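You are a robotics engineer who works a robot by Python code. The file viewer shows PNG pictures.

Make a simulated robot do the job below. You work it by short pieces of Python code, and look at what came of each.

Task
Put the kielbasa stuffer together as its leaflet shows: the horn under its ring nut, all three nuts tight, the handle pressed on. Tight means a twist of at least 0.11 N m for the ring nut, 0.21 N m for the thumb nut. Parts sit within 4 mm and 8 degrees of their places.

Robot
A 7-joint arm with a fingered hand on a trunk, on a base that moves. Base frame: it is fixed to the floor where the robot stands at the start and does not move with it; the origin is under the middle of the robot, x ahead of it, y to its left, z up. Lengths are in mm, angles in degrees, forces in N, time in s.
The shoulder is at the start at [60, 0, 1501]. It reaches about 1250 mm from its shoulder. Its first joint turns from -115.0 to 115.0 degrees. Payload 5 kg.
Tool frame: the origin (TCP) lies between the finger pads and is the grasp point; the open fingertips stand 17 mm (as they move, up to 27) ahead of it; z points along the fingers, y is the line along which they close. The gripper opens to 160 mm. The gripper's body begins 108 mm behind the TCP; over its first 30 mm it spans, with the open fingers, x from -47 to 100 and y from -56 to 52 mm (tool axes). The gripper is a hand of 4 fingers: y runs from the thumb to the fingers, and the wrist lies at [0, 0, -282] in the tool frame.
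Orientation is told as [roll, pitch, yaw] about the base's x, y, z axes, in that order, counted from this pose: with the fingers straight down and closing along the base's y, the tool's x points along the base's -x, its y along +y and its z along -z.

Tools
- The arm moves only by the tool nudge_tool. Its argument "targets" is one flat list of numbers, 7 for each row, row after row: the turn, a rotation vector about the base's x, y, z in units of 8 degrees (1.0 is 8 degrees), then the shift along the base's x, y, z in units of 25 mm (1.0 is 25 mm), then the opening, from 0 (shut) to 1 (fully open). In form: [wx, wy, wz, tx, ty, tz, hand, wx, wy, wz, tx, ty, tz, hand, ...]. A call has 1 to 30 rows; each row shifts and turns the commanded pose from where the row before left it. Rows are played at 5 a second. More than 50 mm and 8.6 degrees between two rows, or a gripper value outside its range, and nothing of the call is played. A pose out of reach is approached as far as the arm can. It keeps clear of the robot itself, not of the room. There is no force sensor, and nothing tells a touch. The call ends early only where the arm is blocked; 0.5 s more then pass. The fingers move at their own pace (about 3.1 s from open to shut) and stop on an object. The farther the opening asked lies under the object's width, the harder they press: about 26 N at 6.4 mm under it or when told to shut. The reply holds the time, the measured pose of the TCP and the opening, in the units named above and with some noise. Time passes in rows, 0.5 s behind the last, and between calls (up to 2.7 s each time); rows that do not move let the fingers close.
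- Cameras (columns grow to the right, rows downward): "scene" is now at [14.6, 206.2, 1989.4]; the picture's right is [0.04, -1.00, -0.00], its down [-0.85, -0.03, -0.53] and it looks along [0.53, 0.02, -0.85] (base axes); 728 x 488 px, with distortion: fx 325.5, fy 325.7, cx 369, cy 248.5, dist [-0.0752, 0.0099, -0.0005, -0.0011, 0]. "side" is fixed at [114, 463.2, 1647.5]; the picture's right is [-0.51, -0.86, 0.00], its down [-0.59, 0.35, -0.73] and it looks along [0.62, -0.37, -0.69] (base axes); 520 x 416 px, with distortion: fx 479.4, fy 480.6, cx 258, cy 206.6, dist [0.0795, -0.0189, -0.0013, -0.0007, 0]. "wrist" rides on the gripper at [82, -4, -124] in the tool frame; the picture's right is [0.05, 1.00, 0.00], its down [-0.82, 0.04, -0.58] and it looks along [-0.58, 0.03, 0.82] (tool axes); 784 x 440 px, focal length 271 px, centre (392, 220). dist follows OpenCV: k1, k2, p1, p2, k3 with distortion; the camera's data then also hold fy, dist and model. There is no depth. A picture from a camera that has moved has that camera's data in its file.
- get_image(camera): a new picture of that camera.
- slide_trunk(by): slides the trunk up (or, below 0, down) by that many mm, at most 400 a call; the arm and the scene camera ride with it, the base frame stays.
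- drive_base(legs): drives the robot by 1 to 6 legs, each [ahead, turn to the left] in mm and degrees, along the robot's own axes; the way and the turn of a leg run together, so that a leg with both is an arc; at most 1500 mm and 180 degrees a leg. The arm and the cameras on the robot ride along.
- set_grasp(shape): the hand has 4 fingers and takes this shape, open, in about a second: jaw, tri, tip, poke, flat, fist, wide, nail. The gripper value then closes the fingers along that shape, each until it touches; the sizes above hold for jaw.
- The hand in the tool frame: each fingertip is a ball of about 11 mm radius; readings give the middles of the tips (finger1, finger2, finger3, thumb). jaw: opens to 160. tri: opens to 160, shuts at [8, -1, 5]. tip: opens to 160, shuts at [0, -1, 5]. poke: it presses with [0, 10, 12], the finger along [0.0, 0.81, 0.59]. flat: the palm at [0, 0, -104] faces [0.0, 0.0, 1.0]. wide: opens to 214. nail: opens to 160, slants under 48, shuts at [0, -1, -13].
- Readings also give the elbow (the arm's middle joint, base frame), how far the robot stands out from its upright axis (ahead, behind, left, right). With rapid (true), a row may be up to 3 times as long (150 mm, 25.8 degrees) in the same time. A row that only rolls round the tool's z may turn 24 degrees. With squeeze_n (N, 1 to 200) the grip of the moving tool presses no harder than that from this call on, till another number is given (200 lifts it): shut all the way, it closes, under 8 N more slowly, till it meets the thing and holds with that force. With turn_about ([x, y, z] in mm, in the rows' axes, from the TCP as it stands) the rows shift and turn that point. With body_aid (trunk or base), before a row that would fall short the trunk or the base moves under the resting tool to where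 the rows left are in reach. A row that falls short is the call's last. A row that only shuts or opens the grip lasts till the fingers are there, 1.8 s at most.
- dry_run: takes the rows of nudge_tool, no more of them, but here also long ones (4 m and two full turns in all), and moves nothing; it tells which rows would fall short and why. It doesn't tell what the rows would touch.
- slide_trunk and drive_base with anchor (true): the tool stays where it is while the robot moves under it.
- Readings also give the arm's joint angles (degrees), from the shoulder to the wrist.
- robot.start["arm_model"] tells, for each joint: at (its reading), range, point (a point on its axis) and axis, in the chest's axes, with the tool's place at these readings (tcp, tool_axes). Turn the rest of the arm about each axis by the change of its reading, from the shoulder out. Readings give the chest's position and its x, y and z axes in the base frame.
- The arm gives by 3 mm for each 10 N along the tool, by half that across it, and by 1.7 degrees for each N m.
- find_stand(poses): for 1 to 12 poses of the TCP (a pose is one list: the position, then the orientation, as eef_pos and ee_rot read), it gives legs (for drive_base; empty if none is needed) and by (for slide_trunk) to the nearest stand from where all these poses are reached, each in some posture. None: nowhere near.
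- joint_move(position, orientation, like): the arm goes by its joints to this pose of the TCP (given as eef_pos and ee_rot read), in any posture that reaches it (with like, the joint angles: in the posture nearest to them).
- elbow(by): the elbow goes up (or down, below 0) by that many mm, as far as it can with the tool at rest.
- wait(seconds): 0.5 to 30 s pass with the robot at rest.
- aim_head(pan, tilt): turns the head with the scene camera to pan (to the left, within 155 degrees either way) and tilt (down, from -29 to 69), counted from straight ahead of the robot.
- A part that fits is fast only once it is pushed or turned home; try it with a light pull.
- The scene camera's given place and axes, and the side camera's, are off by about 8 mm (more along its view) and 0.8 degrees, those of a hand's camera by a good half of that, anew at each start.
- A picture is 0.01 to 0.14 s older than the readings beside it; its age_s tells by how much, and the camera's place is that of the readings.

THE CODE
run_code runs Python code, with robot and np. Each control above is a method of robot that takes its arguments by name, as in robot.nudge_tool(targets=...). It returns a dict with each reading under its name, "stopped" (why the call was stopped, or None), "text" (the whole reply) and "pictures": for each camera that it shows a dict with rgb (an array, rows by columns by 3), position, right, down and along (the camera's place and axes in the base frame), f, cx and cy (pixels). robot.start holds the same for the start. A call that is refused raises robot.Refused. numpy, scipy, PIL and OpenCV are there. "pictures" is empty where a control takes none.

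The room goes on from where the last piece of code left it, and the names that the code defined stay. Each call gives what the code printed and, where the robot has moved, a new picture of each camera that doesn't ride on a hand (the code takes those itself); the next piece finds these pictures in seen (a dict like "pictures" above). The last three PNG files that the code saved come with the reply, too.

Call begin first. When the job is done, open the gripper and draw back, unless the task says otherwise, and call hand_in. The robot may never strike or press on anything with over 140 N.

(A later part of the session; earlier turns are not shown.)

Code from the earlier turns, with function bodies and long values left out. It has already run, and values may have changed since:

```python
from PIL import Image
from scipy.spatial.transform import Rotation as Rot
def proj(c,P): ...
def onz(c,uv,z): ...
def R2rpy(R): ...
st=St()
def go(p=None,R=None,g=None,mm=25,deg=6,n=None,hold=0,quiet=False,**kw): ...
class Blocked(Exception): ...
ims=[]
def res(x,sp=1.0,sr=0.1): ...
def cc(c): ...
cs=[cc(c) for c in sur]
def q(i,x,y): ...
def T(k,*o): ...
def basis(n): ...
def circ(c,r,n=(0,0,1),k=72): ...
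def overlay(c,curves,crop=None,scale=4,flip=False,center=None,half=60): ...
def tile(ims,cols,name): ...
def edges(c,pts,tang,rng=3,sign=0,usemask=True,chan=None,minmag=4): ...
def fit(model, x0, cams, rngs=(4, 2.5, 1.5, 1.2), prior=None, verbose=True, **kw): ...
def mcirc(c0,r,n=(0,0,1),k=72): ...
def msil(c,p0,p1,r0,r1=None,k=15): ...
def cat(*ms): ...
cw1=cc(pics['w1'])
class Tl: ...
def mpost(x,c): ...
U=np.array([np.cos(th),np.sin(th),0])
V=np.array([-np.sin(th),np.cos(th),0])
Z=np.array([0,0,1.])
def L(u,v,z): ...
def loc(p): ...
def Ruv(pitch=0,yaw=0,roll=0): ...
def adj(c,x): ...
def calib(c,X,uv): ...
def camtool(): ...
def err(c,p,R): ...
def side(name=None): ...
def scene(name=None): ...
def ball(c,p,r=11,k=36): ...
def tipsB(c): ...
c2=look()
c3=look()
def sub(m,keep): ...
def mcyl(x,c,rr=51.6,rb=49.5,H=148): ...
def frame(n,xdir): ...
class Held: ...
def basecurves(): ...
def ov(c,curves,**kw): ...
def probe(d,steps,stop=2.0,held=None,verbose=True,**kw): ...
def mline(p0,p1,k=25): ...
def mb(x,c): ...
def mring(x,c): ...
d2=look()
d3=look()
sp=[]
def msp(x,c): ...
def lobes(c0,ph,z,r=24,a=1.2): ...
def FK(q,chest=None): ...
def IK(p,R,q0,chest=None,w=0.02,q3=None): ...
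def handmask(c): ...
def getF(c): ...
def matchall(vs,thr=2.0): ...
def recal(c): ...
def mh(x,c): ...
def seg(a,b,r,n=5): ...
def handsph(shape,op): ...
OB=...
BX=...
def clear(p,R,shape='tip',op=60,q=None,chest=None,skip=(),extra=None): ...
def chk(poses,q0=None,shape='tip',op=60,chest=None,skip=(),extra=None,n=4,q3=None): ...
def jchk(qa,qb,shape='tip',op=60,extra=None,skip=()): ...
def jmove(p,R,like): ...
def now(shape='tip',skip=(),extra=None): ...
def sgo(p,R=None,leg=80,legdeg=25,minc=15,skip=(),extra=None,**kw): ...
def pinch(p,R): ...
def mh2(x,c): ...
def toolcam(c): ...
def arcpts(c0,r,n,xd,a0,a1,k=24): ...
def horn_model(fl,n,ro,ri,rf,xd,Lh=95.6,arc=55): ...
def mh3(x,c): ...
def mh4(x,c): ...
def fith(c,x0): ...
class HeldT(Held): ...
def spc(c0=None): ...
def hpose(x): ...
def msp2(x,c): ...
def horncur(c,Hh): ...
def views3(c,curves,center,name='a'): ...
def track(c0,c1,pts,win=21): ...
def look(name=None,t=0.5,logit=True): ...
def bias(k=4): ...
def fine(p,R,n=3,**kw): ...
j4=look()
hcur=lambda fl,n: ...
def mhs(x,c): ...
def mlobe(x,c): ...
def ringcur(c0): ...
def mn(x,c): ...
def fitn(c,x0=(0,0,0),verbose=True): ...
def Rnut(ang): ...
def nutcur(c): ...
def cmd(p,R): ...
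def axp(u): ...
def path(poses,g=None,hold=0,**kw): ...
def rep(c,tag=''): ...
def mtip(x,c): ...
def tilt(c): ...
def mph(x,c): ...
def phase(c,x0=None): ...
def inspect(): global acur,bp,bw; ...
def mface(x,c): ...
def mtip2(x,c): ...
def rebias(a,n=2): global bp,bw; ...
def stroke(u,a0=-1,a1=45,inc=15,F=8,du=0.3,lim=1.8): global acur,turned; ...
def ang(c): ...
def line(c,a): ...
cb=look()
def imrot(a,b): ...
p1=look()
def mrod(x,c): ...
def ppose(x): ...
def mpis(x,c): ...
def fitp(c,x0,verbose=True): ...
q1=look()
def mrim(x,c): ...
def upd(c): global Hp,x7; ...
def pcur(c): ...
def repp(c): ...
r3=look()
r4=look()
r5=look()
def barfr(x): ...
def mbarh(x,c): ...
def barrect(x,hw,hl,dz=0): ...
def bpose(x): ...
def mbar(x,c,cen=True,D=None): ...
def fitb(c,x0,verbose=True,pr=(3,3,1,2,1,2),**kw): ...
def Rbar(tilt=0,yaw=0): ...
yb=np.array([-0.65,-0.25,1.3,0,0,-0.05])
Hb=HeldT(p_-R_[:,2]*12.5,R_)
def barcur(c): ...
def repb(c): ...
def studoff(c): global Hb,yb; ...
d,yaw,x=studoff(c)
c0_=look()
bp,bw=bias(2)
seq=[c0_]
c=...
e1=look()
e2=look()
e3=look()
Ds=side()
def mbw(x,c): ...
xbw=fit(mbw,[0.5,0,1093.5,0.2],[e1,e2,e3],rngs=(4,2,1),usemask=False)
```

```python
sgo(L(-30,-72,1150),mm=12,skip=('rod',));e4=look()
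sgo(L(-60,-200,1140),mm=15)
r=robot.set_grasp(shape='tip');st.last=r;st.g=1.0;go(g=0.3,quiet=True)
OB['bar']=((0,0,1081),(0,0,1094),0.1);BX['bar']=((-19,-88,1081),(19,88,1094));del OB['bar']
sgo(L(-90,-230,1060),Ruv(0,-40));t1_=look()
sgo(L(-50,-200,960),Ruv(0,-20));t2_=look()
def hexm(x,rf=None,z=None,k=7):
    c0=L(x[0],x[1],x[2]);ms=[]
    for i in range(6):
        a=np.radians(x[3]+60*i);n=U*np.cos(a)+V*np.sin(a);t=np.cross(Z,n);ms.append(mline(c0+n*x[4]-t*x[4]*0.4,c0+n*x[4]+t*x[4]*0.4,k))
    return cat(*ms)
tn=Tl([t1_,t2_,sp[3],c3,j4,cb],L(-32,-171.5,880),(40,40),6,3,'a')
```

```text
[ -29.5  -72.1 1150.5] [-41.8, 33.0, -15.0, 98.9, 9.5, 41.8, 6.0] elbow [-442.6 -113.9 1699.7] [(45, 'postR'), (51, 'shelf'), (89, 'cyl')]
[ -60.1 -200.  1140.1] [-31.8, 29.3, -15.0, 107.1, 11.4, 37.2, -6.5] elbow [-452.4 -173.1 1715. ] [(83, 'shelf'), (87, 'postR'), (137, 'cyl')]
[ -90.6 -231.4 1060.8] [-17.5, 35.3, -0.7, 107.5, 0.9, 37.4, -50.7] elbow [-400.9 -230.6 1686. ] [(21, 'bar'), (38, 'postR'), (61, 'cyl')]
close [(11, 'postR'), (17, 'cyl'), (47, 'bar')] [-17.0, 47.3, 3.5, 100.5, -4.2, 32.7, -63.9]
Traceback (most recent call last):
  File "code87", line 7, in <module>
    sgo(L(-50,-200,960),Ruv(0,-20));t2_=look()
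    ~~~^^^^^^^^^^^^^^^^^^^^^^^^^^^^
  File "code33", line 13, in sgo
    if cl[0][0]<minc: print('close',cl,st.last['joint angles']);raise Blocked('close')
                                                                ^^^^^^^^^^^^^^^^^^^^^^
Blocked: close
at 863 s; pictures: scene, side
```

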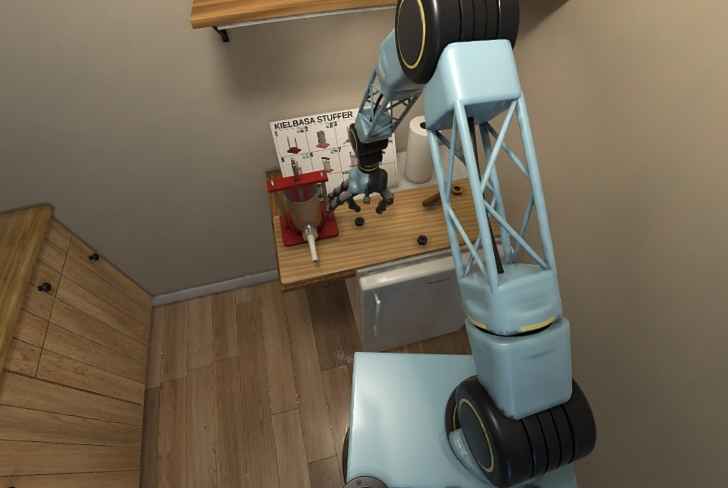

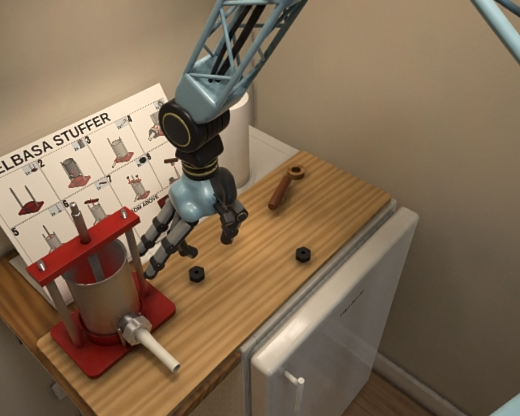

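```python
t2_=look()
go(L(-75,-250,960),mm=12,quiet=True);t3_=look()
_sgo=sgo
def sgo(p,R=None,minc=15,skip=(),extra=None,**kw):
    R=st.R if R is None else R;w=Rot.from_matrix(R@st.R.T).as_rotvec();sh=st.last['shape'];op=max(st.last['opening'],160*kw.get('g',0))
    cl=min(clear(st.p+(p-st.p)*t,Rot.from_rotvec(w*t).as_matrix()@st.R,sh,op,skip=skip,extra=extra)[0] for t in np.linspace(0.05,1,20))
    if cl[0]<minc: raise Blocked('precheck %s'%(cl,))
    return _sgo(p,R,minc=minc-3,skip=skip,extra=extra,**kw)
sgo(L(-130,-340,960),Ruv(0,-10));t4_=look()
def hexm(x,k=7,f=0.4):
    c0=L(x[0],x[1],x[2]);ms=[]
    for i in range(6):
        a=np.radians(x[3]+60*i);n=U*np.cos(a)+V*np.sin(a);t=np.cross(Z,n);ms.append(mline(c0+n*x[4]-t*x[4]*f,c0+n*x[4]+t*x[4]*f,k))
    return cat(*ms)
tn=Tl([t2_,t3_,cb],L(-32,-171.5,880),(40,40),6,3,'a');tb_=Tl([t3_,t4_,p1],L(-160,-358,880),(40,40),6,3,'b')
```

```text
[-128.9 -340.9  960.9] [-1.5, 42.7, 6.3, 112.0, -9.3, 25.8, -82.4] elbow [-366.5 -325.9 1639. ] [(76, 'board'), (86, 'fridge'), (95, 'handle')]
at 867 s; pictures: scene, side, a.png, b.png
```

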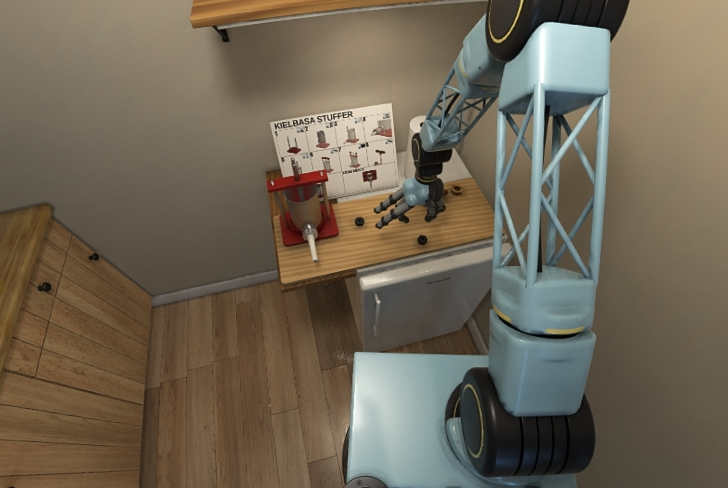

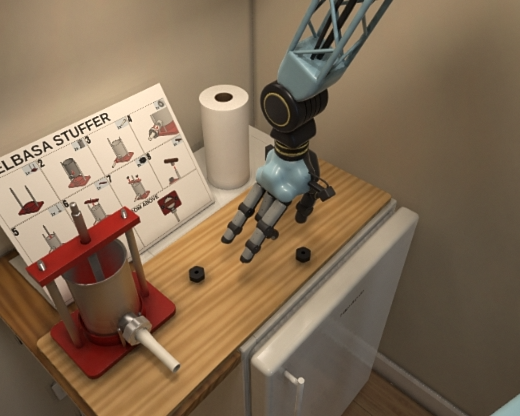

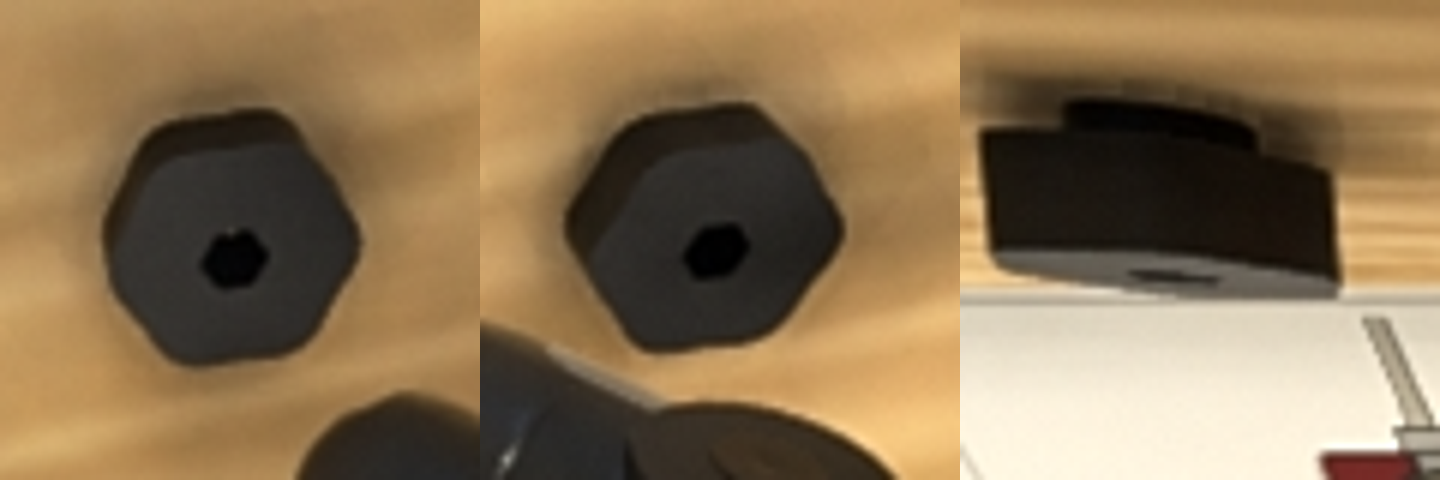

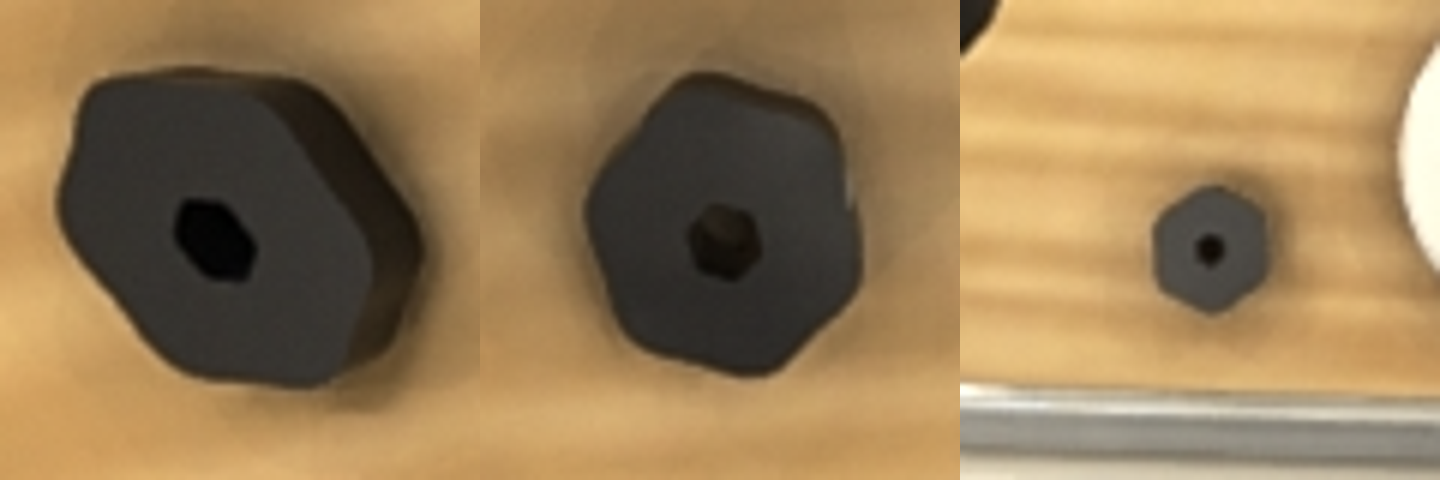

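```python
def knob(c0,n,xd,ph,r0=15.3,a=0.95,t0=0,t1=355,k=72):
    x=xd-n*(xd@n);x/=np.linalg.norm(x);y=np.cross(n,x);t=np.radians(np.linspace(t0,t1,k));r=r0+a*np.cos(6*(t-np.radians(ph)));dr=-6*a*np.sin(6*(t-np.radians(ph)))
    p=c0+np.outer(r*np.cos(t),x)+np.outer(r*np.sin(t),y);tg=np.outer(dr*np.cos(t)-r*np.sin(t),x)+np.outer(dr*np.sin(t)+r*np.cos(t),y)
    return p,tg/np.linalg.norm(tg,axis=1,keepdims=True)
def mk(x,c):
    c0=L(*x[:3]);d=kc0-c['position'];a=np.degrees(np.arctan2(d@V,d@U))
    return cat(knob(c0,Z,U,x[3],x[4],x[5],a-80,a+80,40),knob(c0,Z,U,x[3],x[6],x[6]*0.062,k=18))
KN={}
for nm,T_,obs,cams_,corner in [('A',tn,[(235,259),(717,251),(1175,277)],[t2_,t3_,sp[3],c3,c2,r4,e3],(361,243)),('B',tb_,[(216,240),(725,241),(1210,249)],[t3_,t4_,p1,cs[5],cs[7],cw1],(760,376))]:
    kc0=T_.tri(*obs);d=onz(*T_.ob(*corner),kc0[2])-kc0;ph=np.degrees(np.arctan2(d@V,d@U))%60
    KN[nm]=fit(mk,[*loc(kc0),ph,15.3,0.95,4.3],cams_,rngs=(2.5,1.5,1),usemask=False,minmag=2.5)
    Tl(cams_[:4],kc0,(32,32),6,4,'a' if nm=='A' else 'b',[knob(L(*KN[nm][:3]),Z,U,*KN[nm][3:6])[0]])
def mstud(x,c): return mcirc(L(x[0],x[1],x[2]),3.0,k=20)
sL=fit(mstud,[0.4,72,1109],[r3,r4,r5,e1,e2,e3,q1],rngs=(2.5,1.5,1),usemask=False);sR=fit(mstud,[0.7,-72,1109],[r3,r4,r5,e4,q1,d2,d3],rngs=(2.5,1.5,1),usemask=False)
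```

```text
[705.9 257.9 884.2] [750.3  42.8 884.2] [0.5, 0.3, 0.3]
fit [ -33.11 -173.61  883.56   20.79   15.75    0.7     3.94] n 365 med 0.2
 [637.1  43.9 882.9] [ 622.6 -142.1  882.9] [0.4, 0.7, 0.7]
fit [-161.34 -358.5   883.96    6.82   15.8     0.73    4.08] n 345 med 0.19
fit [   1.36   71.6  1108.23] n 124 med 0.27
fit [   0.75  -72.64 1109.38] n 129 med 0.42
at 867 s; pictures: a.png, b.png
```

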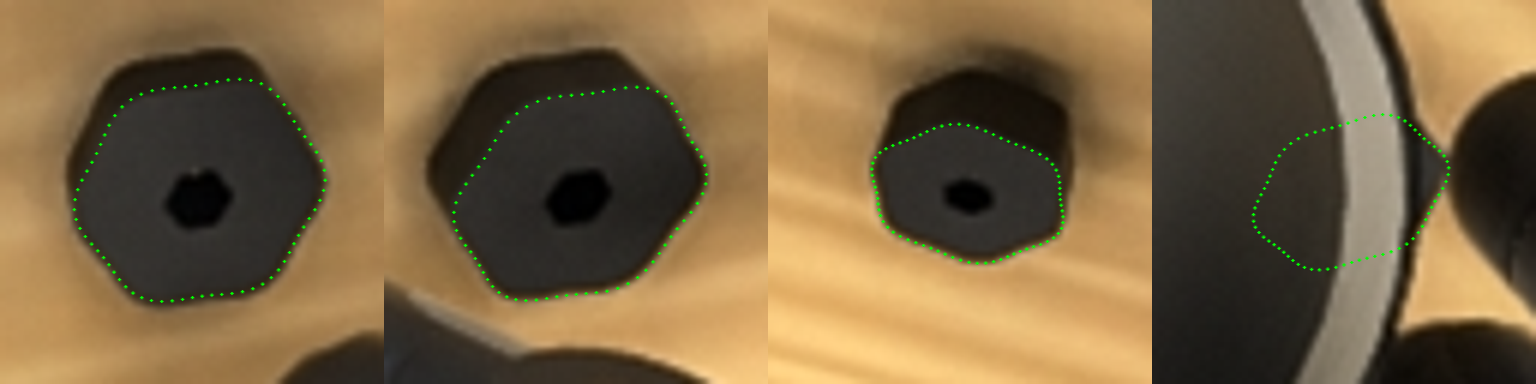

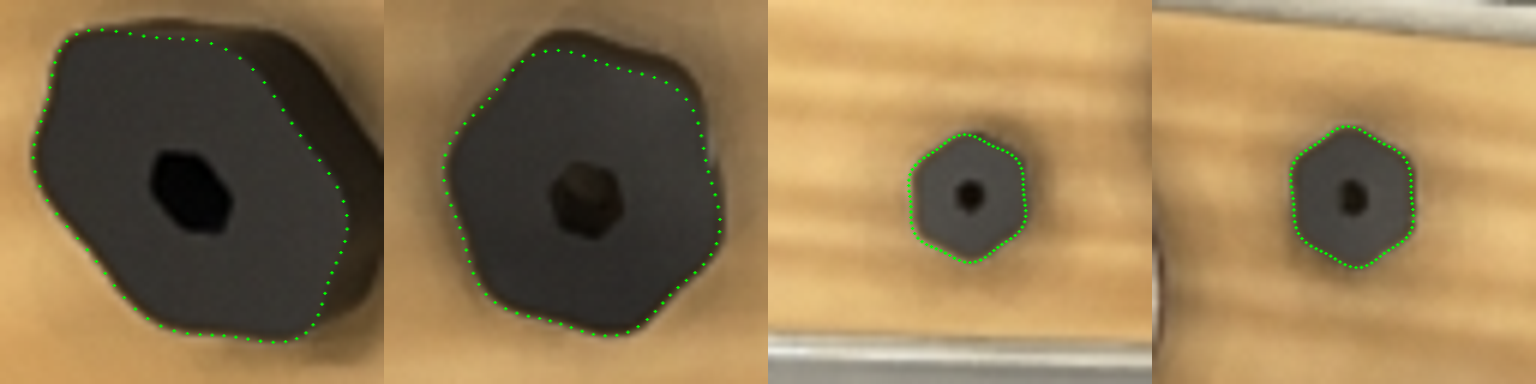

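```python
OB['rod']=((0,0,900),(0,0,1173),7)
for sv_,rng_ in((72,range(-20,-150,-10)),(-72,range(-40,-170,-10))):
    print(sv_,[(a,clear(L(0,sv_,1112),Ruv(0,a),'tip',44,skip=('postL','postR','bar'))[0][0]) for a in rng_])
PINK=np.array([0,0.3,0])
def pickknob(nm,psi):
    global bp,bw,Hk,kT,kR
    x=KN[nm];R=Ruv(0,psi);pg=L(x[0],x[1],885)-R@PINK
    sgo(pg+Z*45,R,g=0.29,mm=15,minc=8);go(pg+Z*20,mm=8,quiet=True);c=fine(pg+Z*20,R,n=2);bp,bw=bias(3)
    global kc0;kc0=L(*x[:3]);y=fit(lambda y,c:mk([y[0],y[1],x[2],y[2],15.78,0.72,4.0],c),[x[0],x[1],x[3]],[c],rngs=(2.5,1.5,1),usemask=False,minmag=2.5)
    off=(L(y[0],y[1],0)-(c['tcp']+c['R']@PINK))*[1,1,0];print('off',off@U,off@V)
    go(st.p+off-Z*15,mm=5,quiet=True);c=look();print(loc(c['tcp']),c['bp']-bp)
    go(st.p-Z*5,mm=2.5,quiet=True);c1=look();print(loc(c1['tcp']),c1['bp']-bp)
    kT=c1['R'].T@(L(y[0],y[1],x[2])-c1['tcp']);kR=c1['R'].T@frame(Z,U*np.cos(np.radians(y[2]))+V*np.sin(np.radians(y[2])))
    go(g=0.225,quiet=True,squeeze_n=7);go(g=0.0,hold=4,quiet=True,squeeze_n=7);go(g=0.0,hold=1,quiet=True,squeeze_n=10);c2=look();print(c2['open'],c2['tips'][[1,3]])
    go(st.p+Z*8,mm=2.5,quiet=True);go(st.p+Z*22,mm=6,quiet=True);c3=look();print(c3['open'])
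    return c1,c2,c3
def mkt(x,c):
    n=kR[:,2]+np.array([x[4],x[5],0])/57.3;n/=np.linalg.norm(n);c0=kT+x[:3];xd=np.array([-1.,0,0]);ph=np.degrees(np.arctan2(np.cross(xd,kR[:,0])@n,xd@kR[:,0]))+x[3]
    return cat(knob(c0,n,xd,ph,15.78,0.72,-62,62,30),knob(c0,n,xd,ph,4.0,0.25,k=24),knob(c0-n*11.5,n,xd,ph,15.78,0.72,130,230,24))
def fitk(c,x0,verbose=True,pr=(3,3,.7,8,3,3)): return fit(mkt,x0,[toolcam(c)],rngs=(3,1.5,1),usemask=False,verbose=verbose,minmag=2.5,prior=pr)
ks=pickknob('B',6.8)
ys=[np.zeros(6)]
for c in ks: ys.append(fitk(c,ys[-1]))
tile([ov(toolcam(c),[mkt(y,c)[0]],crop=(360,160,450,250),scale=5.6) for c,y in zip(ks,ys[1:])],3,'a')
```

```text
72 [(-20, 1), (-30, 13), (-40, 24), (-50, 34), (-60, 34), (-70, 34), (-80, 34), (-90, 34), (-100, 34), (-110, 34), (-120, 28), (-130, 20), (-140, 8)]
-72 [(-40, 8), (-50, 20), (-60, 28), (-70, 34), (-80, 34), (-90, 34), (-100, 34), (-110, 34), (-120, 34), (-130, 34), (-140, 24), (-150, 13), (-160, 1)]
[-160.  -359.1  929.3] [3.0, 44.6, 8.8, 115.4, -17.2, 21.3, -94.6] elbow [-365.3 -357.2 1625.8] [(44, 'board'), (54, 'fridge'), (101, 'handle')]
fine [-159.96 -358.75  903.91] err [-1.34 -0.04  1.09] [-0.07 -0.13  0.3 ] bias [-1.02 -1.62  0.98] [0.06 0.17 0.08]
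fit [-161.69 -359.03    6.52] n 58 med 0.07
off -1.6982726067924592 -0.5773849186285853
[-161.6 -359.   889.6] [ 0.8  0.6 -0. ]
[-160.9 -358.4  885.5] [1.3 1.4 0.9]
30.1 [[ -1.1  22.8   5. ]
 [ -0.1 -27.7   4.4]]
30.1
fit [ 1.55  0.59 -4.27  0.63 -1.29 -0.02] n 83 med 0.1
fit [ 1.74 -0.06 -4.74  1.05 -1.38  0.35] n 82 med 0.1
fit [ 1.43 -0.01 -4.15  0.91 -0.99  0.44] n 84 med 0.09
at 882 s; pictures: scene, side, a.png
```

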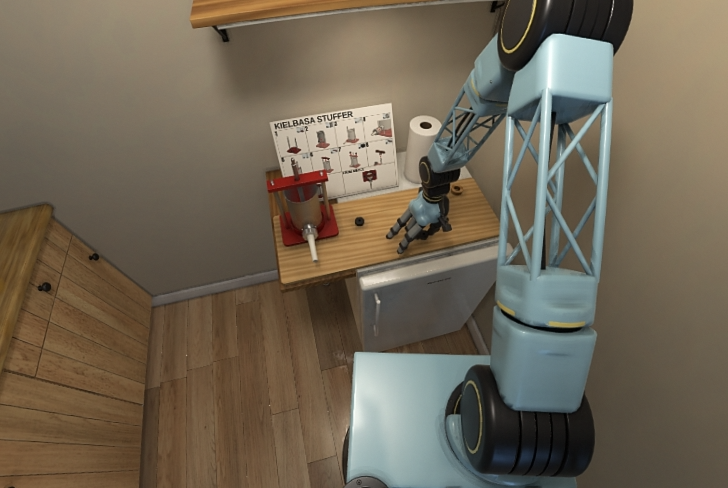

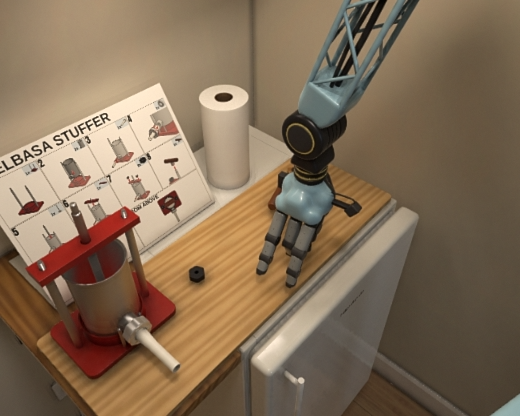

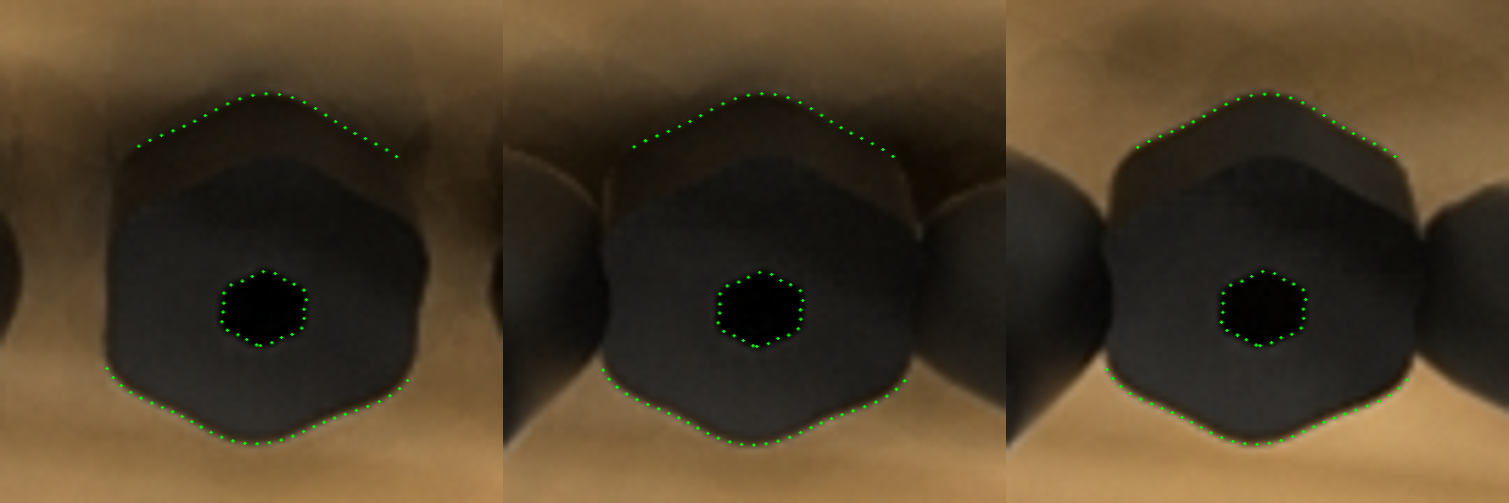

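```python
KD_=[15.78,0.72,4.0,11.5]
def mkt(x,c,D=None):
    D=KD_ if D is None else D
    n=kR[:,2]+np.array([x[4],x[5],0])/57.3;n/=np.linalg.norm(n);c0=kT+x[:3];xd=np.array([-1.,0,0]);ph=np.degrees(np.arctan2(np.cross(xd,kR[:,0])@n,xd@kR[:,0]))+x[3]
    return cat(knob(c0,n,xd,ph,D[0],D[1],-62,62,30),knob(c0,n,xd,ph,D[2],0.25,k=24),knob(c0-n*D[3],n,xd,ph,D[0],D[1],130,230,24))
z=fit(lambda z,c:mkt([z[0],z[1],0,z[2],0,0],c,z[3:]),[-1.3,1,0.6,16.2,0.72,4.1,11.8],[toolcam(ks[0])],rngs=(2,1.5,1),usemask=False,minmag=2.5)
KD_=list(z[3:])
y1=fitk(ks[0],[z[0],z[1],0,z[2],0,0]);y3=fitk(ks[2],y1,pr=(3,3,.2,8,1,1));print(kT+y3[:3])
def heldk(y): return HeldT(kT+y[:3]+np.array([0,0,16.5]),frame([0,0,-1.],[-1,0,0]))  # origin: boss underside
Hk=heldk(y3)
def Rk(psi): return frame(Z,U*np.cos(np.radians(psi))+V*np.sin(np.radians(psi)))
print(R2rpy(Hk.tool(L(0,0,0),Rk(-40))[1]))
sgo(L(-160,-330,1140),Ruv(0,-10),mm=20);sgo(L(-130,-60,1150),Ruv(0,-60),mm=20);sgo(L(-130,100,1150),Ruv(0,-60),mm=20)
sgo(*Hk.tool(L(-45,72,1125),Rk(-40)),mm=12,skip=('postL',));u1=look();yk=fitk(u1,y3,pr=(3,3,.2,8,1,1))
Image.fromarray(ov(u1,[circ(L(*sL),3,k=16)],crop=(300,120,520,330),scale=4)).save('a.png')
```

```text
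fit [-1.4   1.01  0.58 16.03  0.72  4.28 13.13] n 78 med 0.06
fit [-1.4   1.01 -0.04  0.59 -0.25  0.  ] n 84 med 0.05
fit [-1.49  0.37  0.01  0.94 -0.03  0.28] n 84 med 0.06
[-0.6 -0.2  1.6]
[  0.    0.  -23.2]
[-158.5 -329.5 1139.8] [2.0, 24.0, 11.2, 115.4, -7.1, 41.1, -83.5] elbow [-494.7 -304.4 1741. ] [(137, 'shelf'), (153, 'bar'), (164, 'postR')]
Traceback (most recent call last):
  File "code91", line 14, in <module>
    sgo(L(-160,-330,1140),Ruv(0,-10),mm=20);sgo(L(-130,-60,1150),Ruv(0,-60),mm=20);sgo(L(-130,100,1150),Ruv(0,-60),mm=20)
                                            ~~~^^^^^^^^^^^^^^^^^^^^^^^^^^^^^^^^^^^
  File "code88", line 8, in sgo
    if cl[0]<minc: raise Blocked('precheck %s'%(cl,))
                   ^^^^^^^^^^^^^^^^^^^^^^^^^^^^^^^^^^
Blocked: precheck (6, 'rod')
at 886 s; pictures: scene, side
```

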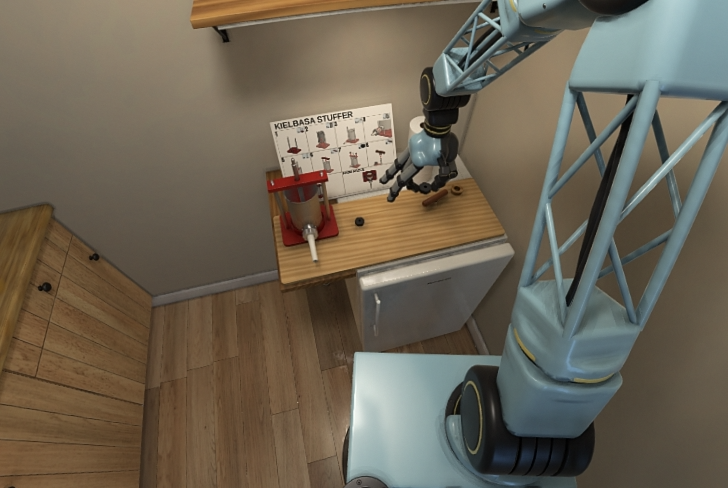

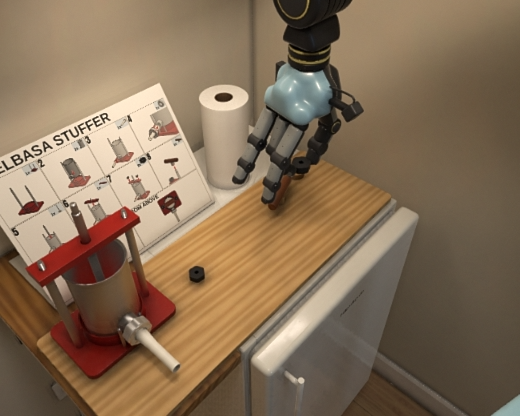

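```python
import inspect
print(loc(st.p), st.g, bp, bw)
print({k:v for k,v in OB.items()})
print({k:v for k,v in BX.items()})
```

```text
[-160. -330. 1140.] 0.0 [-0.1 -1.7  0.6] [ 0.1  0.2 -0. ]
{'towel': ((161, -456, 860), (161, -456, 1082), 60), 'postL': ((0, 71.5, 868), (0, 71.5, 1109), 7), 'postR': ((0, -72, 868), (0, -72, 1109), 7), 'cyl': ((0, 0, 868), (0, 0, 1054), 52), 'pinL': ((-61, 20, 868), (-61, 20, 940), 3), 'pinR': ((-61, -22, 868), (-61, -22, 940), 3), 'handle': ((-33, -406, 868), (-33, -406, 908), 12), 'hornin': ((-130, -2, 900), (-130, -2, 938), 50), 'sidecam': ((np.float64(-540.6498321339208), np.float64(193.8381000050385), np.float64(1617.5)), (np.float64(-540.6498321339208), np.float64(193.8381000050385), np.float64(1677.5)), 30), 'rod': ((0, 0, 900), (0, 0, 1173), 7), 'handle2': ((-12, -458, 868), (-12, -458, 908), 30), 'handle3': ((9, -510, 868), (9, -510, 908), 12)}
{'board': ((-200, -660, 800), (330, 125, 868)), 'fridge': ((-275, -690, 0), (330, -115, 858)), 'wall': ((-2000, -900, 0), (500, -735, 2500)), 'back': ((325, -900, 0), (500, 900, 2500)), 'shelf': ((35, -740, 1490), (330, 130, 1532)), 'hshelf': ((-1200, -740, 1895), (330, -540, 2300)), 'plate': ((-72, -92, 868), (72, 92, 882)), 'bar': ((-19, -88, 1081), (19, 88, 1094))}
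at 886 s; pictures: none, as the robot has not moved
```

```python
print(Hk.tool(L(-45,72,1125),Rk(-40))[0] if True else 0)
p3,R3=Hk.tool(L(-45,72,1125),Rk(-40))
poses=[(st.p,st.R),(L(-170,-100,1140),Ruv(0,-10)),(L(-170,100,1140),Ruv(0,-10)),(L(-110,100,1140),Ruv(0,-40)),(p3,R3)]
chk(poses,op=32,n=8)
print(st.last['chest'] if 'chest' in st.last else st.last.keys())
```

```text
[ 623.2  490.2 1143.1]
[-170. -100. 1140.] [-19.  24.  14. 116.  -9.  41. -59.] e 0.0 [(100, 'rod'), (105, 'bar'), (110, 'cyl')]
[-170.  100. 1140.] [-36.  31.  15. 104. -11.  46. -40.] e 0.0 [(100, 'rod'), (106, 'bar'), (111, 'cyl')]
[-110.  100. 1140.] [-40.  35.   7.  95.  -5.  50. -17.] e 0.0 [(79, 'bar'), (90, 'postL'), (92, 'shelf')]
[ -45.3   72.5 1143.1] [-36.  39.   7.  87.  -5.  54. -22.] e 0.0 [(29, 'postL'), (33, 'bar'), (35, 'shelf')]
dict_keys(['stopped', 'text', 'clock', 'eef_pos', 'ee_rot', 'opening', 'shape', 'fingertips', 'joint angles', 'elbow', "joints allow a turn about the tool's z of", 'trunk travel left (down, up)', 'robot x, y, heading', 'stands out', 'chest position', 'chest axes', 'head pan, tilt', 'pictures'])
at 886 s; pictures: none, as the robot has not moved
```

```python
for p,R in poses[1:]:
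    sgo(p,R,minc=15,mm=20,deg=6)
c=fine(p3,R3,n=2)
print(st.last['elbow'],st.last['joint angles'])
s1=side()
y=fitk(c,y3,pr=(3,3,.2,8,1,1));print(y3)
a=ov(c,[],scale=1.5) if False else None
from PIL import Image
Image.fromarray(c['rgb']).resize((1568,880),Image.LANCZOS).save('w.png')
Image.fromarray(s1['rgb']).resize((1040,832),Image.LANCZOS).save('s.png')
```

```text
[-168.1 -100.6 1139. ] [-19.2, 24.3, 13.3, 115.4, -8.5, 41.1, -59.3] elbow [-484.4 -210.1 1740.7] [(99, 'rod'), (104, 'bar'), (109, 'cyl')]
[-168.9  100.  1139.7] [-36.0, 31.0, 15.1, 104.0, -10.7, 46.3, -40.7] elbow [-450.8 -126.5 1710.4] [(145, 'bar'), (148, 'cyl'), (148, 'shelf')]
[-108.3  100.3 1139.9] [-40.6, 35.3, 6.5, 94.8, -4.9, 50.3, -18.0] elbow [-432.3 -100.3 1681.1] [(78, 'bar'), (89, 'postL'), (90, 'shelf')]
[ -41.5   72.2 1142.7] [-36.6, 39.6, 6.5, 86.3, -5.1, 54.5, -22.6] elbow [-395.9 -108.8 1655.4] [(27, 'postL'), (32, 'bar'), (32, 'shelf')]
fine [ -46.29   73.01 1142.79] err [ 0.94 -0.46  0.29] [ 0.09 -0.1   0.09] bias [ 3.04  0.29 -0.45] [-0.05  0.06  0.35]
[336.2, 212.1, 1658.9] [-36.8, 39.3, 6.4, 86.8, -5.0, 54.2, -22.0]
fit [-1.63  0.37 -0.04  1.07  0.04  0.62] n 84 med 0.06
[-1.5  0.4  0.   0.9 -0.   0.3]
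at 899 s; pictures: scene, side, w.png, s.png
```

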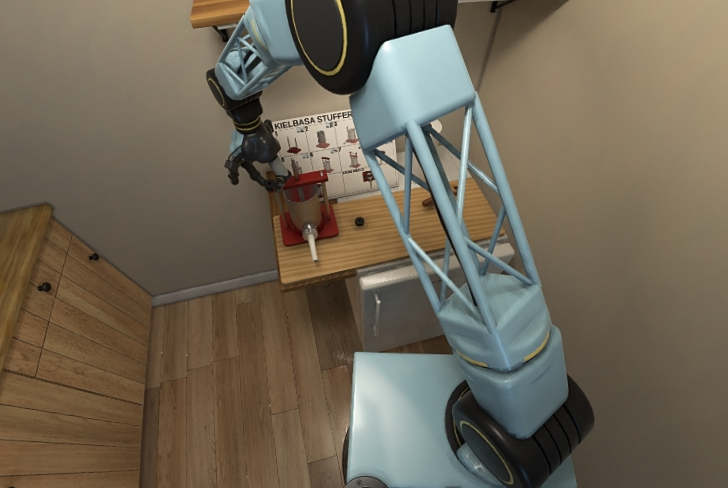

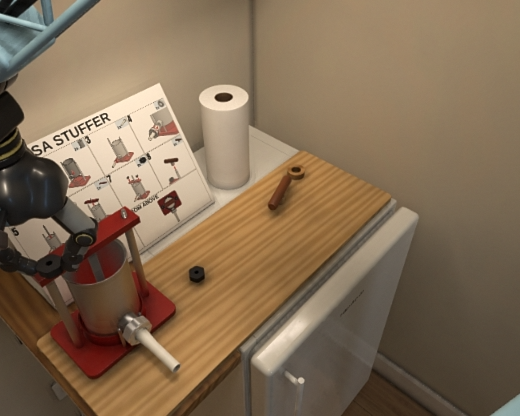

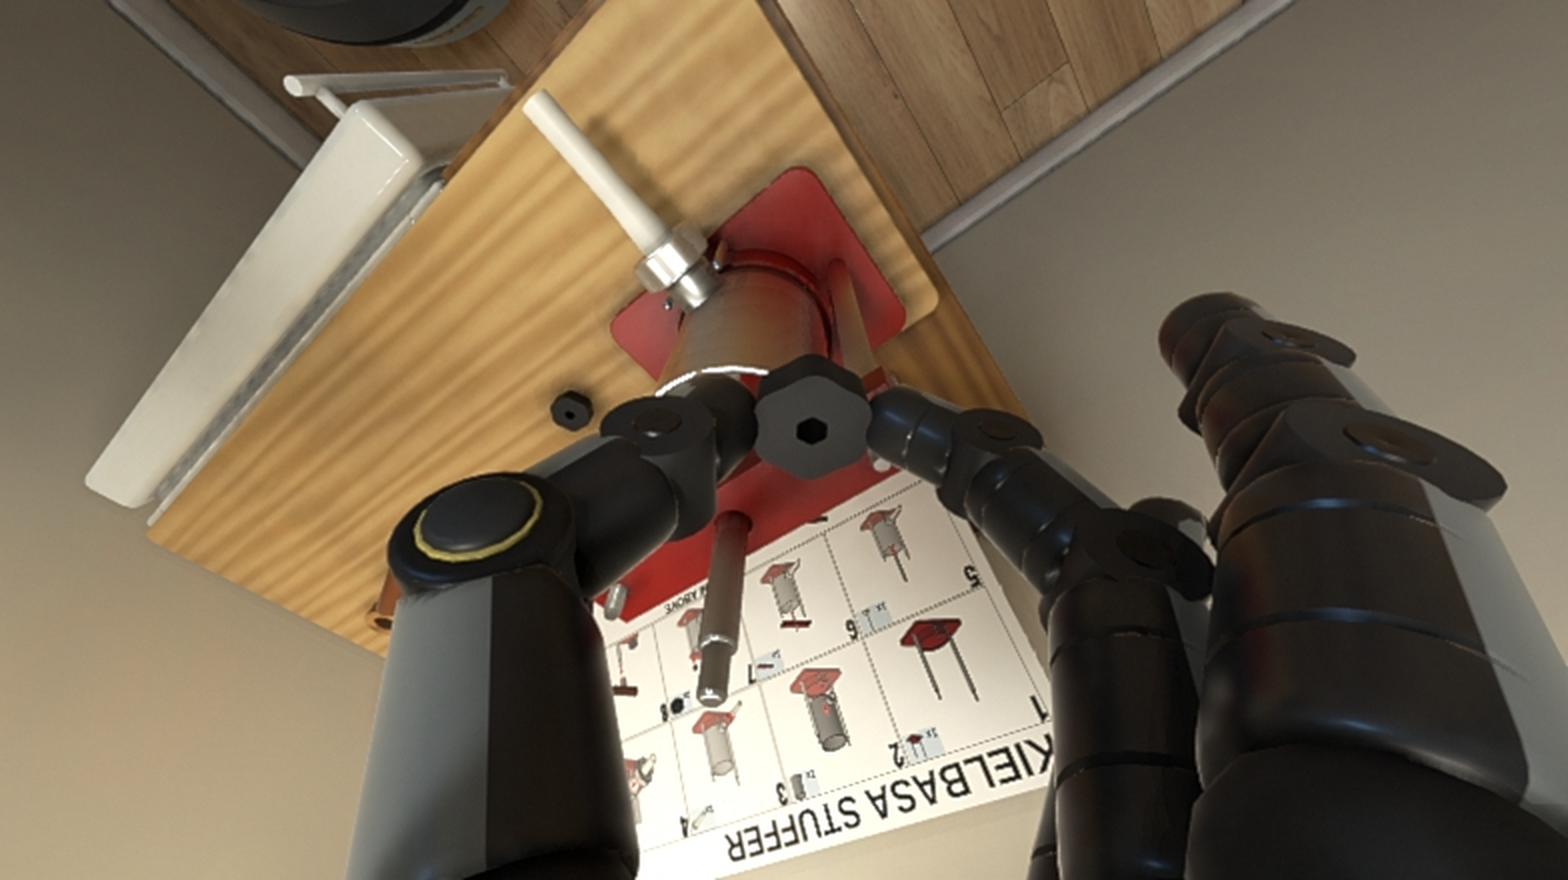

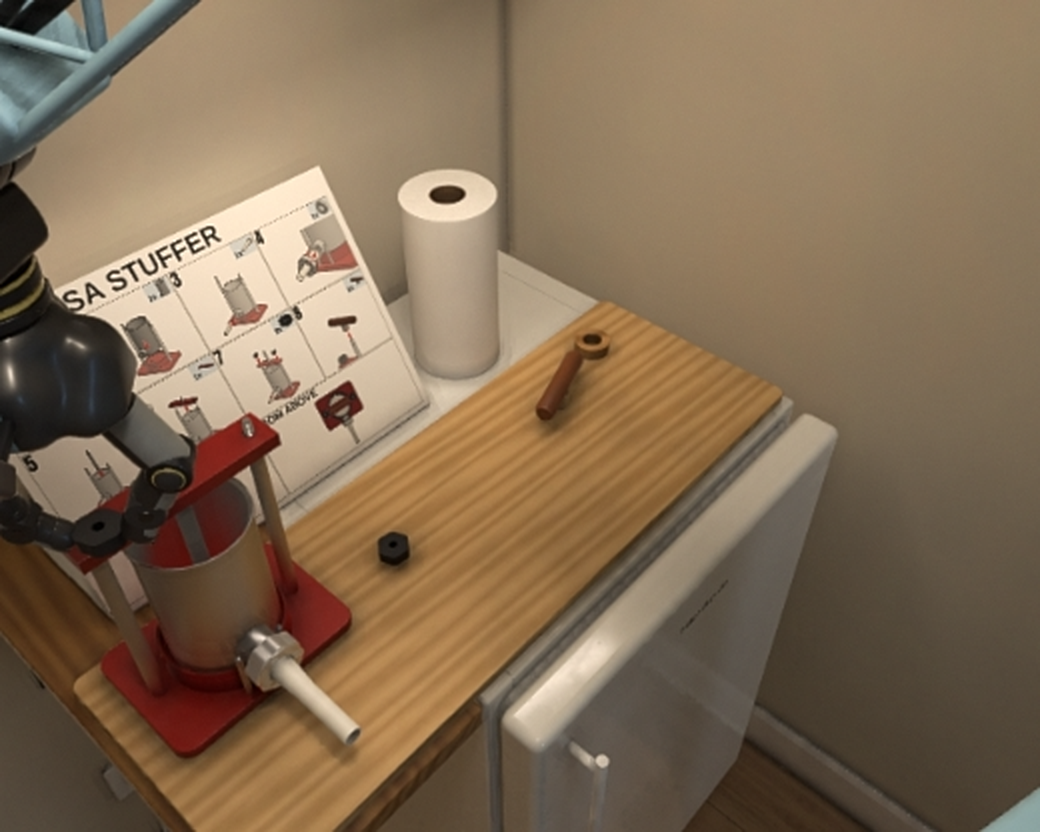

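```python
Hk=heldk(y);vs=[]
def offk(psi,d,side=0): 
    a=np.radians(psi);return np.array([-np.cos(a),-np.sin(a)])*d+np.array([-np.sin(a),np.cos(a)])*side
sL0=np.array([0.9,71.6])
for psi,d in[(-40,36),(-85,36),(-125,36)]:
    uv=sL0+offk(psi,d);p,R=Hk.tool(L(uv[0],uv[1],1117),Rk(psi))
    bp,bw=bias(3)
    sgo(*cmd(p,R),minc=8,skip=('postL',),mm=12,deg=6);c=look();c=look();vs.append(c)
    print(loc(c['tcp']),c['bp'],c['bw'])
def studm(x,c,zb=1093.6):
    a=L(x[0],x[1],zb);b=L(x[0],x[1],x[2])
    return cat(msil(c,a+Z*2,b-Z*2,x[3],k=10),mcirc(b,x[4],k=24))
ims=[]
for c in vs:
    ce=proj(c,L(*sL0,1105)[None])[0]
    ims.append(ov(c,[],center=ce,half=30,scale=8));
for c in vs:
    ce=proj(c,L(*sL0,1105)[None])[0]
    ims.append(ov(c,[studm([*sL0,1109,4,3],c)[0]],center=ce,half=30,scale=8))
tile([np.array(i) for i in ims],3,'a')
```

```text
[ -28.6   95.  1135.6] [-37.9, 42.4, 6.4, 82.2, -5.3, 55.9, -21.0] elbow [-385.   -97.8 1643.9] [(28, 'shelf'), (34, 'bar'), (61, 'rod')]
[ -28.9   95.  1135.5] [ 0.9  0.3 -0.1] [-0.1  0.2  0.2]
[  -0.1  108.7 1134.8] [-44.2, 45.5, -3.7, 76.0, 3.1, 58.6, 18.2] elbow [-384.5  -58.1 1617.7] [(13, 'shelf'), (31, 'bar'), (85, 'cyl')]
[  -0.8  108.5 1134.9] [ 2.5  1.3 -0.5] [-0.1  0.1  0.3]
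Traceback (most recent call last):
  File "code95", line 8, in <module>
    sgo(*cmd(p,R),minc=8,skip=('postL',),mm=12,deg=6);c=look();c=look();vs.append(c)
    ~~~^^^^^^^^^^^^^^^^^^^^^^^^^^^^^^^^^^^^^^^^^^^^^^
  File "code88", line 8, in sgo
    if cl[0]<minc: raise Blocked('precheck %s'%(cl,))
                   ^^^^^^^^^^^^^^^^^^^^^^^^^^^^^^^^^^
Blocked: precheck (6, 'shelf')
at 904 s; pictures: scene, side
```

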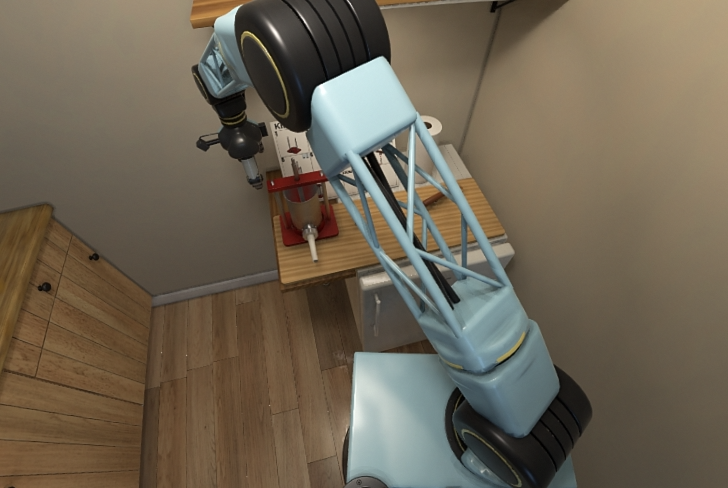

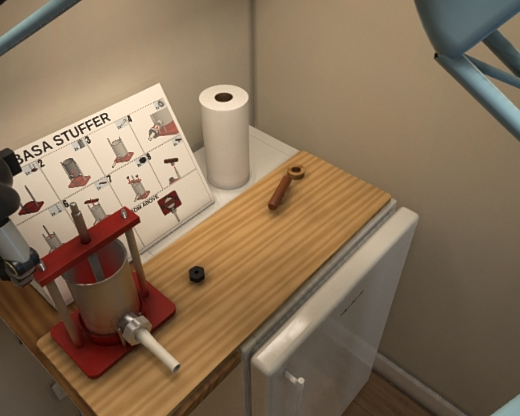

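```python
def studm(x,c,zb=1093.6):
    a=L(x[0],x[1],zb);b=L(x[0],x[1],x[2])
    return cat(msil(c,a+Z*2,b-Z*2,x[3],k=10),mcirc(b,x[4],k=24))
ims=[]
for c in vs:
    ce=proj(c,L(*sL0,1105)[None])[0]
    ims.append(ov(c,[],center=ce,half=30,scale=8));
for c in vs:
    ce=proj(c,L(*sL0,1105)[None])[0]
    ims.append(ov(c,[studm([*sL0,1109,4,3],c)[0]],center=ce,half=30,scale=8))
tile([np.array(i) for i in ims],2,'a')
tile([c['rgb'] for c in vs],2,'b')
```

```text
Traceback (most recent call last):
  File "code96", line 7, in <module>
    ims.append(ov(c,[],center=ce,half=30,scale=8));
               ~~^^^^^^^^^^^^^^^^^^^^^^^^^^^^^^^^
  File "code21", line 4, in ov
    def ov(c,curves,**kw): return overlay(c,[k(c) if callable(k) else k for k in curves],**kw)
                                  ~~~~~~~^^^^^^^^^^^^^^^^^^^^^^^^^^^^^^^^^^^^^^^^^^^^^^^^^^^^^
  File "code13", line 11, in overlay
    uv=proj(c,center)[0];hx,hy=(half,half) if np.isscalar(half) else half
       ~~~~^^^^^^^^^^
  File "code2", line 17, in proj
    Q=(P-c['position'])@CR(c).T
       ~^~~~~~~~~~~~~~
ValueError: operands could not be broadcast together with shapes (1,2) (3,)
at 904 s; pictures: none, as the robot has not moved
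```

```python
ims=[]
for c in vs: ims.append(ov(c,[],center=L(*sL0,1105),half=30,scale=8))
for c in vs: ims.append(ov(c,[studm([*sL0,1109,4,3],c)[0]],center=L(*sL0,1105),half=30,scale=8))
tile([np.array(i) for i in ims],2,'a')
tile([c['rgb'] for c in vs],2,'b')
```

```text
at 904 s; pictures: a.png, b.png
```

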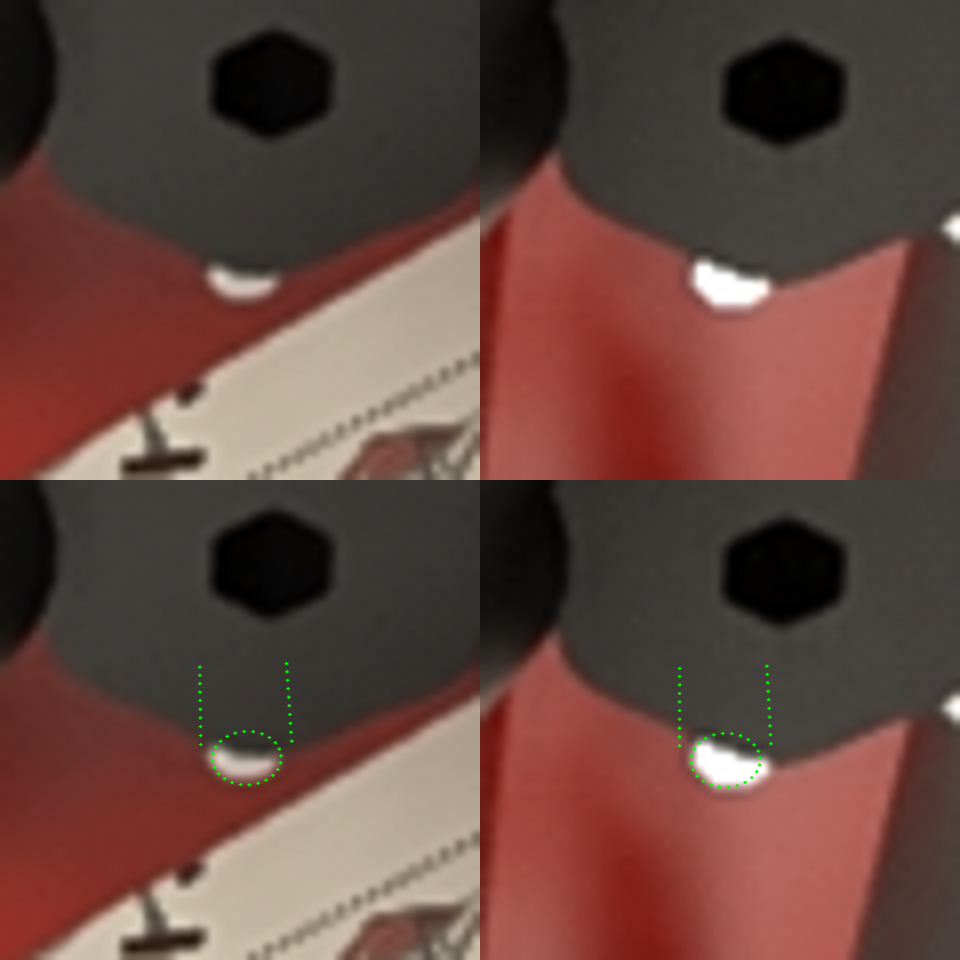

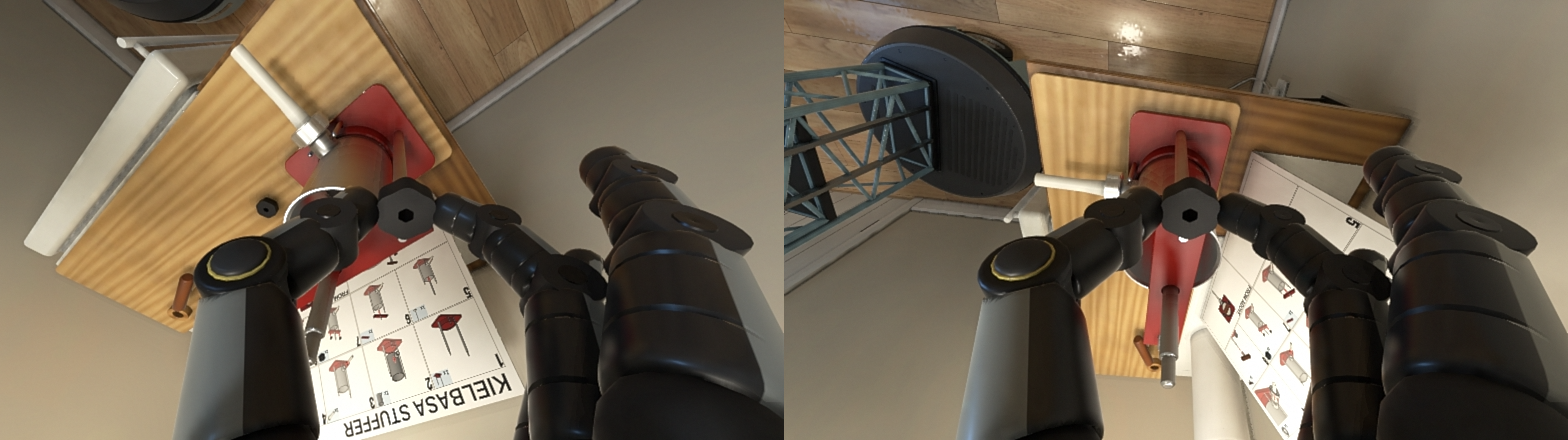

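```python
def lookn(n=4):
    cs_=[look() for i in range(n)];c=dict(cs_[-1]);pm=np.mean([k['tcp'] for k in cs_],0);Rm=Rot.from_matrix([k['R'] for k in cs_]).mean().as_matrix()
    dR=Rm@c['R'].T;c['position']=pm+dR@(c['position']-c['tcp'])
    for k in('right','down','along'): c[k]=dR@c[k]
    c['tcp']=pm;c['R']=Rm;c['bp']=pm-st.p;c['bw']=Rot.from_matrix(Rm@st.R.T).as_rotvec(degrees=True)
    c['rgb']=np.mean([k['rgb'].astype(float) for k in cs_],0).round().astype(np.uint8)
    return c
vs=[]
for psi,d in[(-85,52),(-40,52)]:
    uv=sL0+offk(psi,d);p,R=Hk.tool(L(uv[0],uv[1],1115),Rk(psi))
    bp,bw=bias(2)
    sgo(*cmd(p,R),minc=8,skip=('postL',),mm=12,deg=6);c=lookn(5);vs.append(c)
    print(loc(c['tcp']),c['bp'],c['bw'])
ims=[]
for c in vs: ims.append(ov(c,[],center=L(*sL0,1105),half=30,scale=8))
for c in vs: ims.append(ov(c,[studm([*sL0,1109,4,3],c)[0]],center=L(*sL0,1105),half=30,scale=8))
tile([np.array(i) for i in ims],2,'a')
```

```text
[  -3.8  123.6 1134. ] [-45.3, 45.9, -3.7, 75.4, 3.1, 58.8, 19.6] elbow [-381.6  -50.3 1615.5] [(15, 'shelf'), (40, 'bar'), (95, 'cyl')]
[  -4.3  123.2 1133.4] [ 1.8  0.1 -0.3] [-0.   0.2  0.2]
[ -39.8  105.5 1133.5] [-38.4, 41.9, 7.2, 83.5, -5.7, 55.0, -19.5] elbow [-387.8  -94.4 1644.4] [(37, 'shelf'), (39, 'bar'), (76, 'rod')]
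[ -39.7  105.8 1133.5] [1.5 0.2 0.1] [ 0.   0.2 -0. ]
at 912 s; pictures: scene, side, a.png
```

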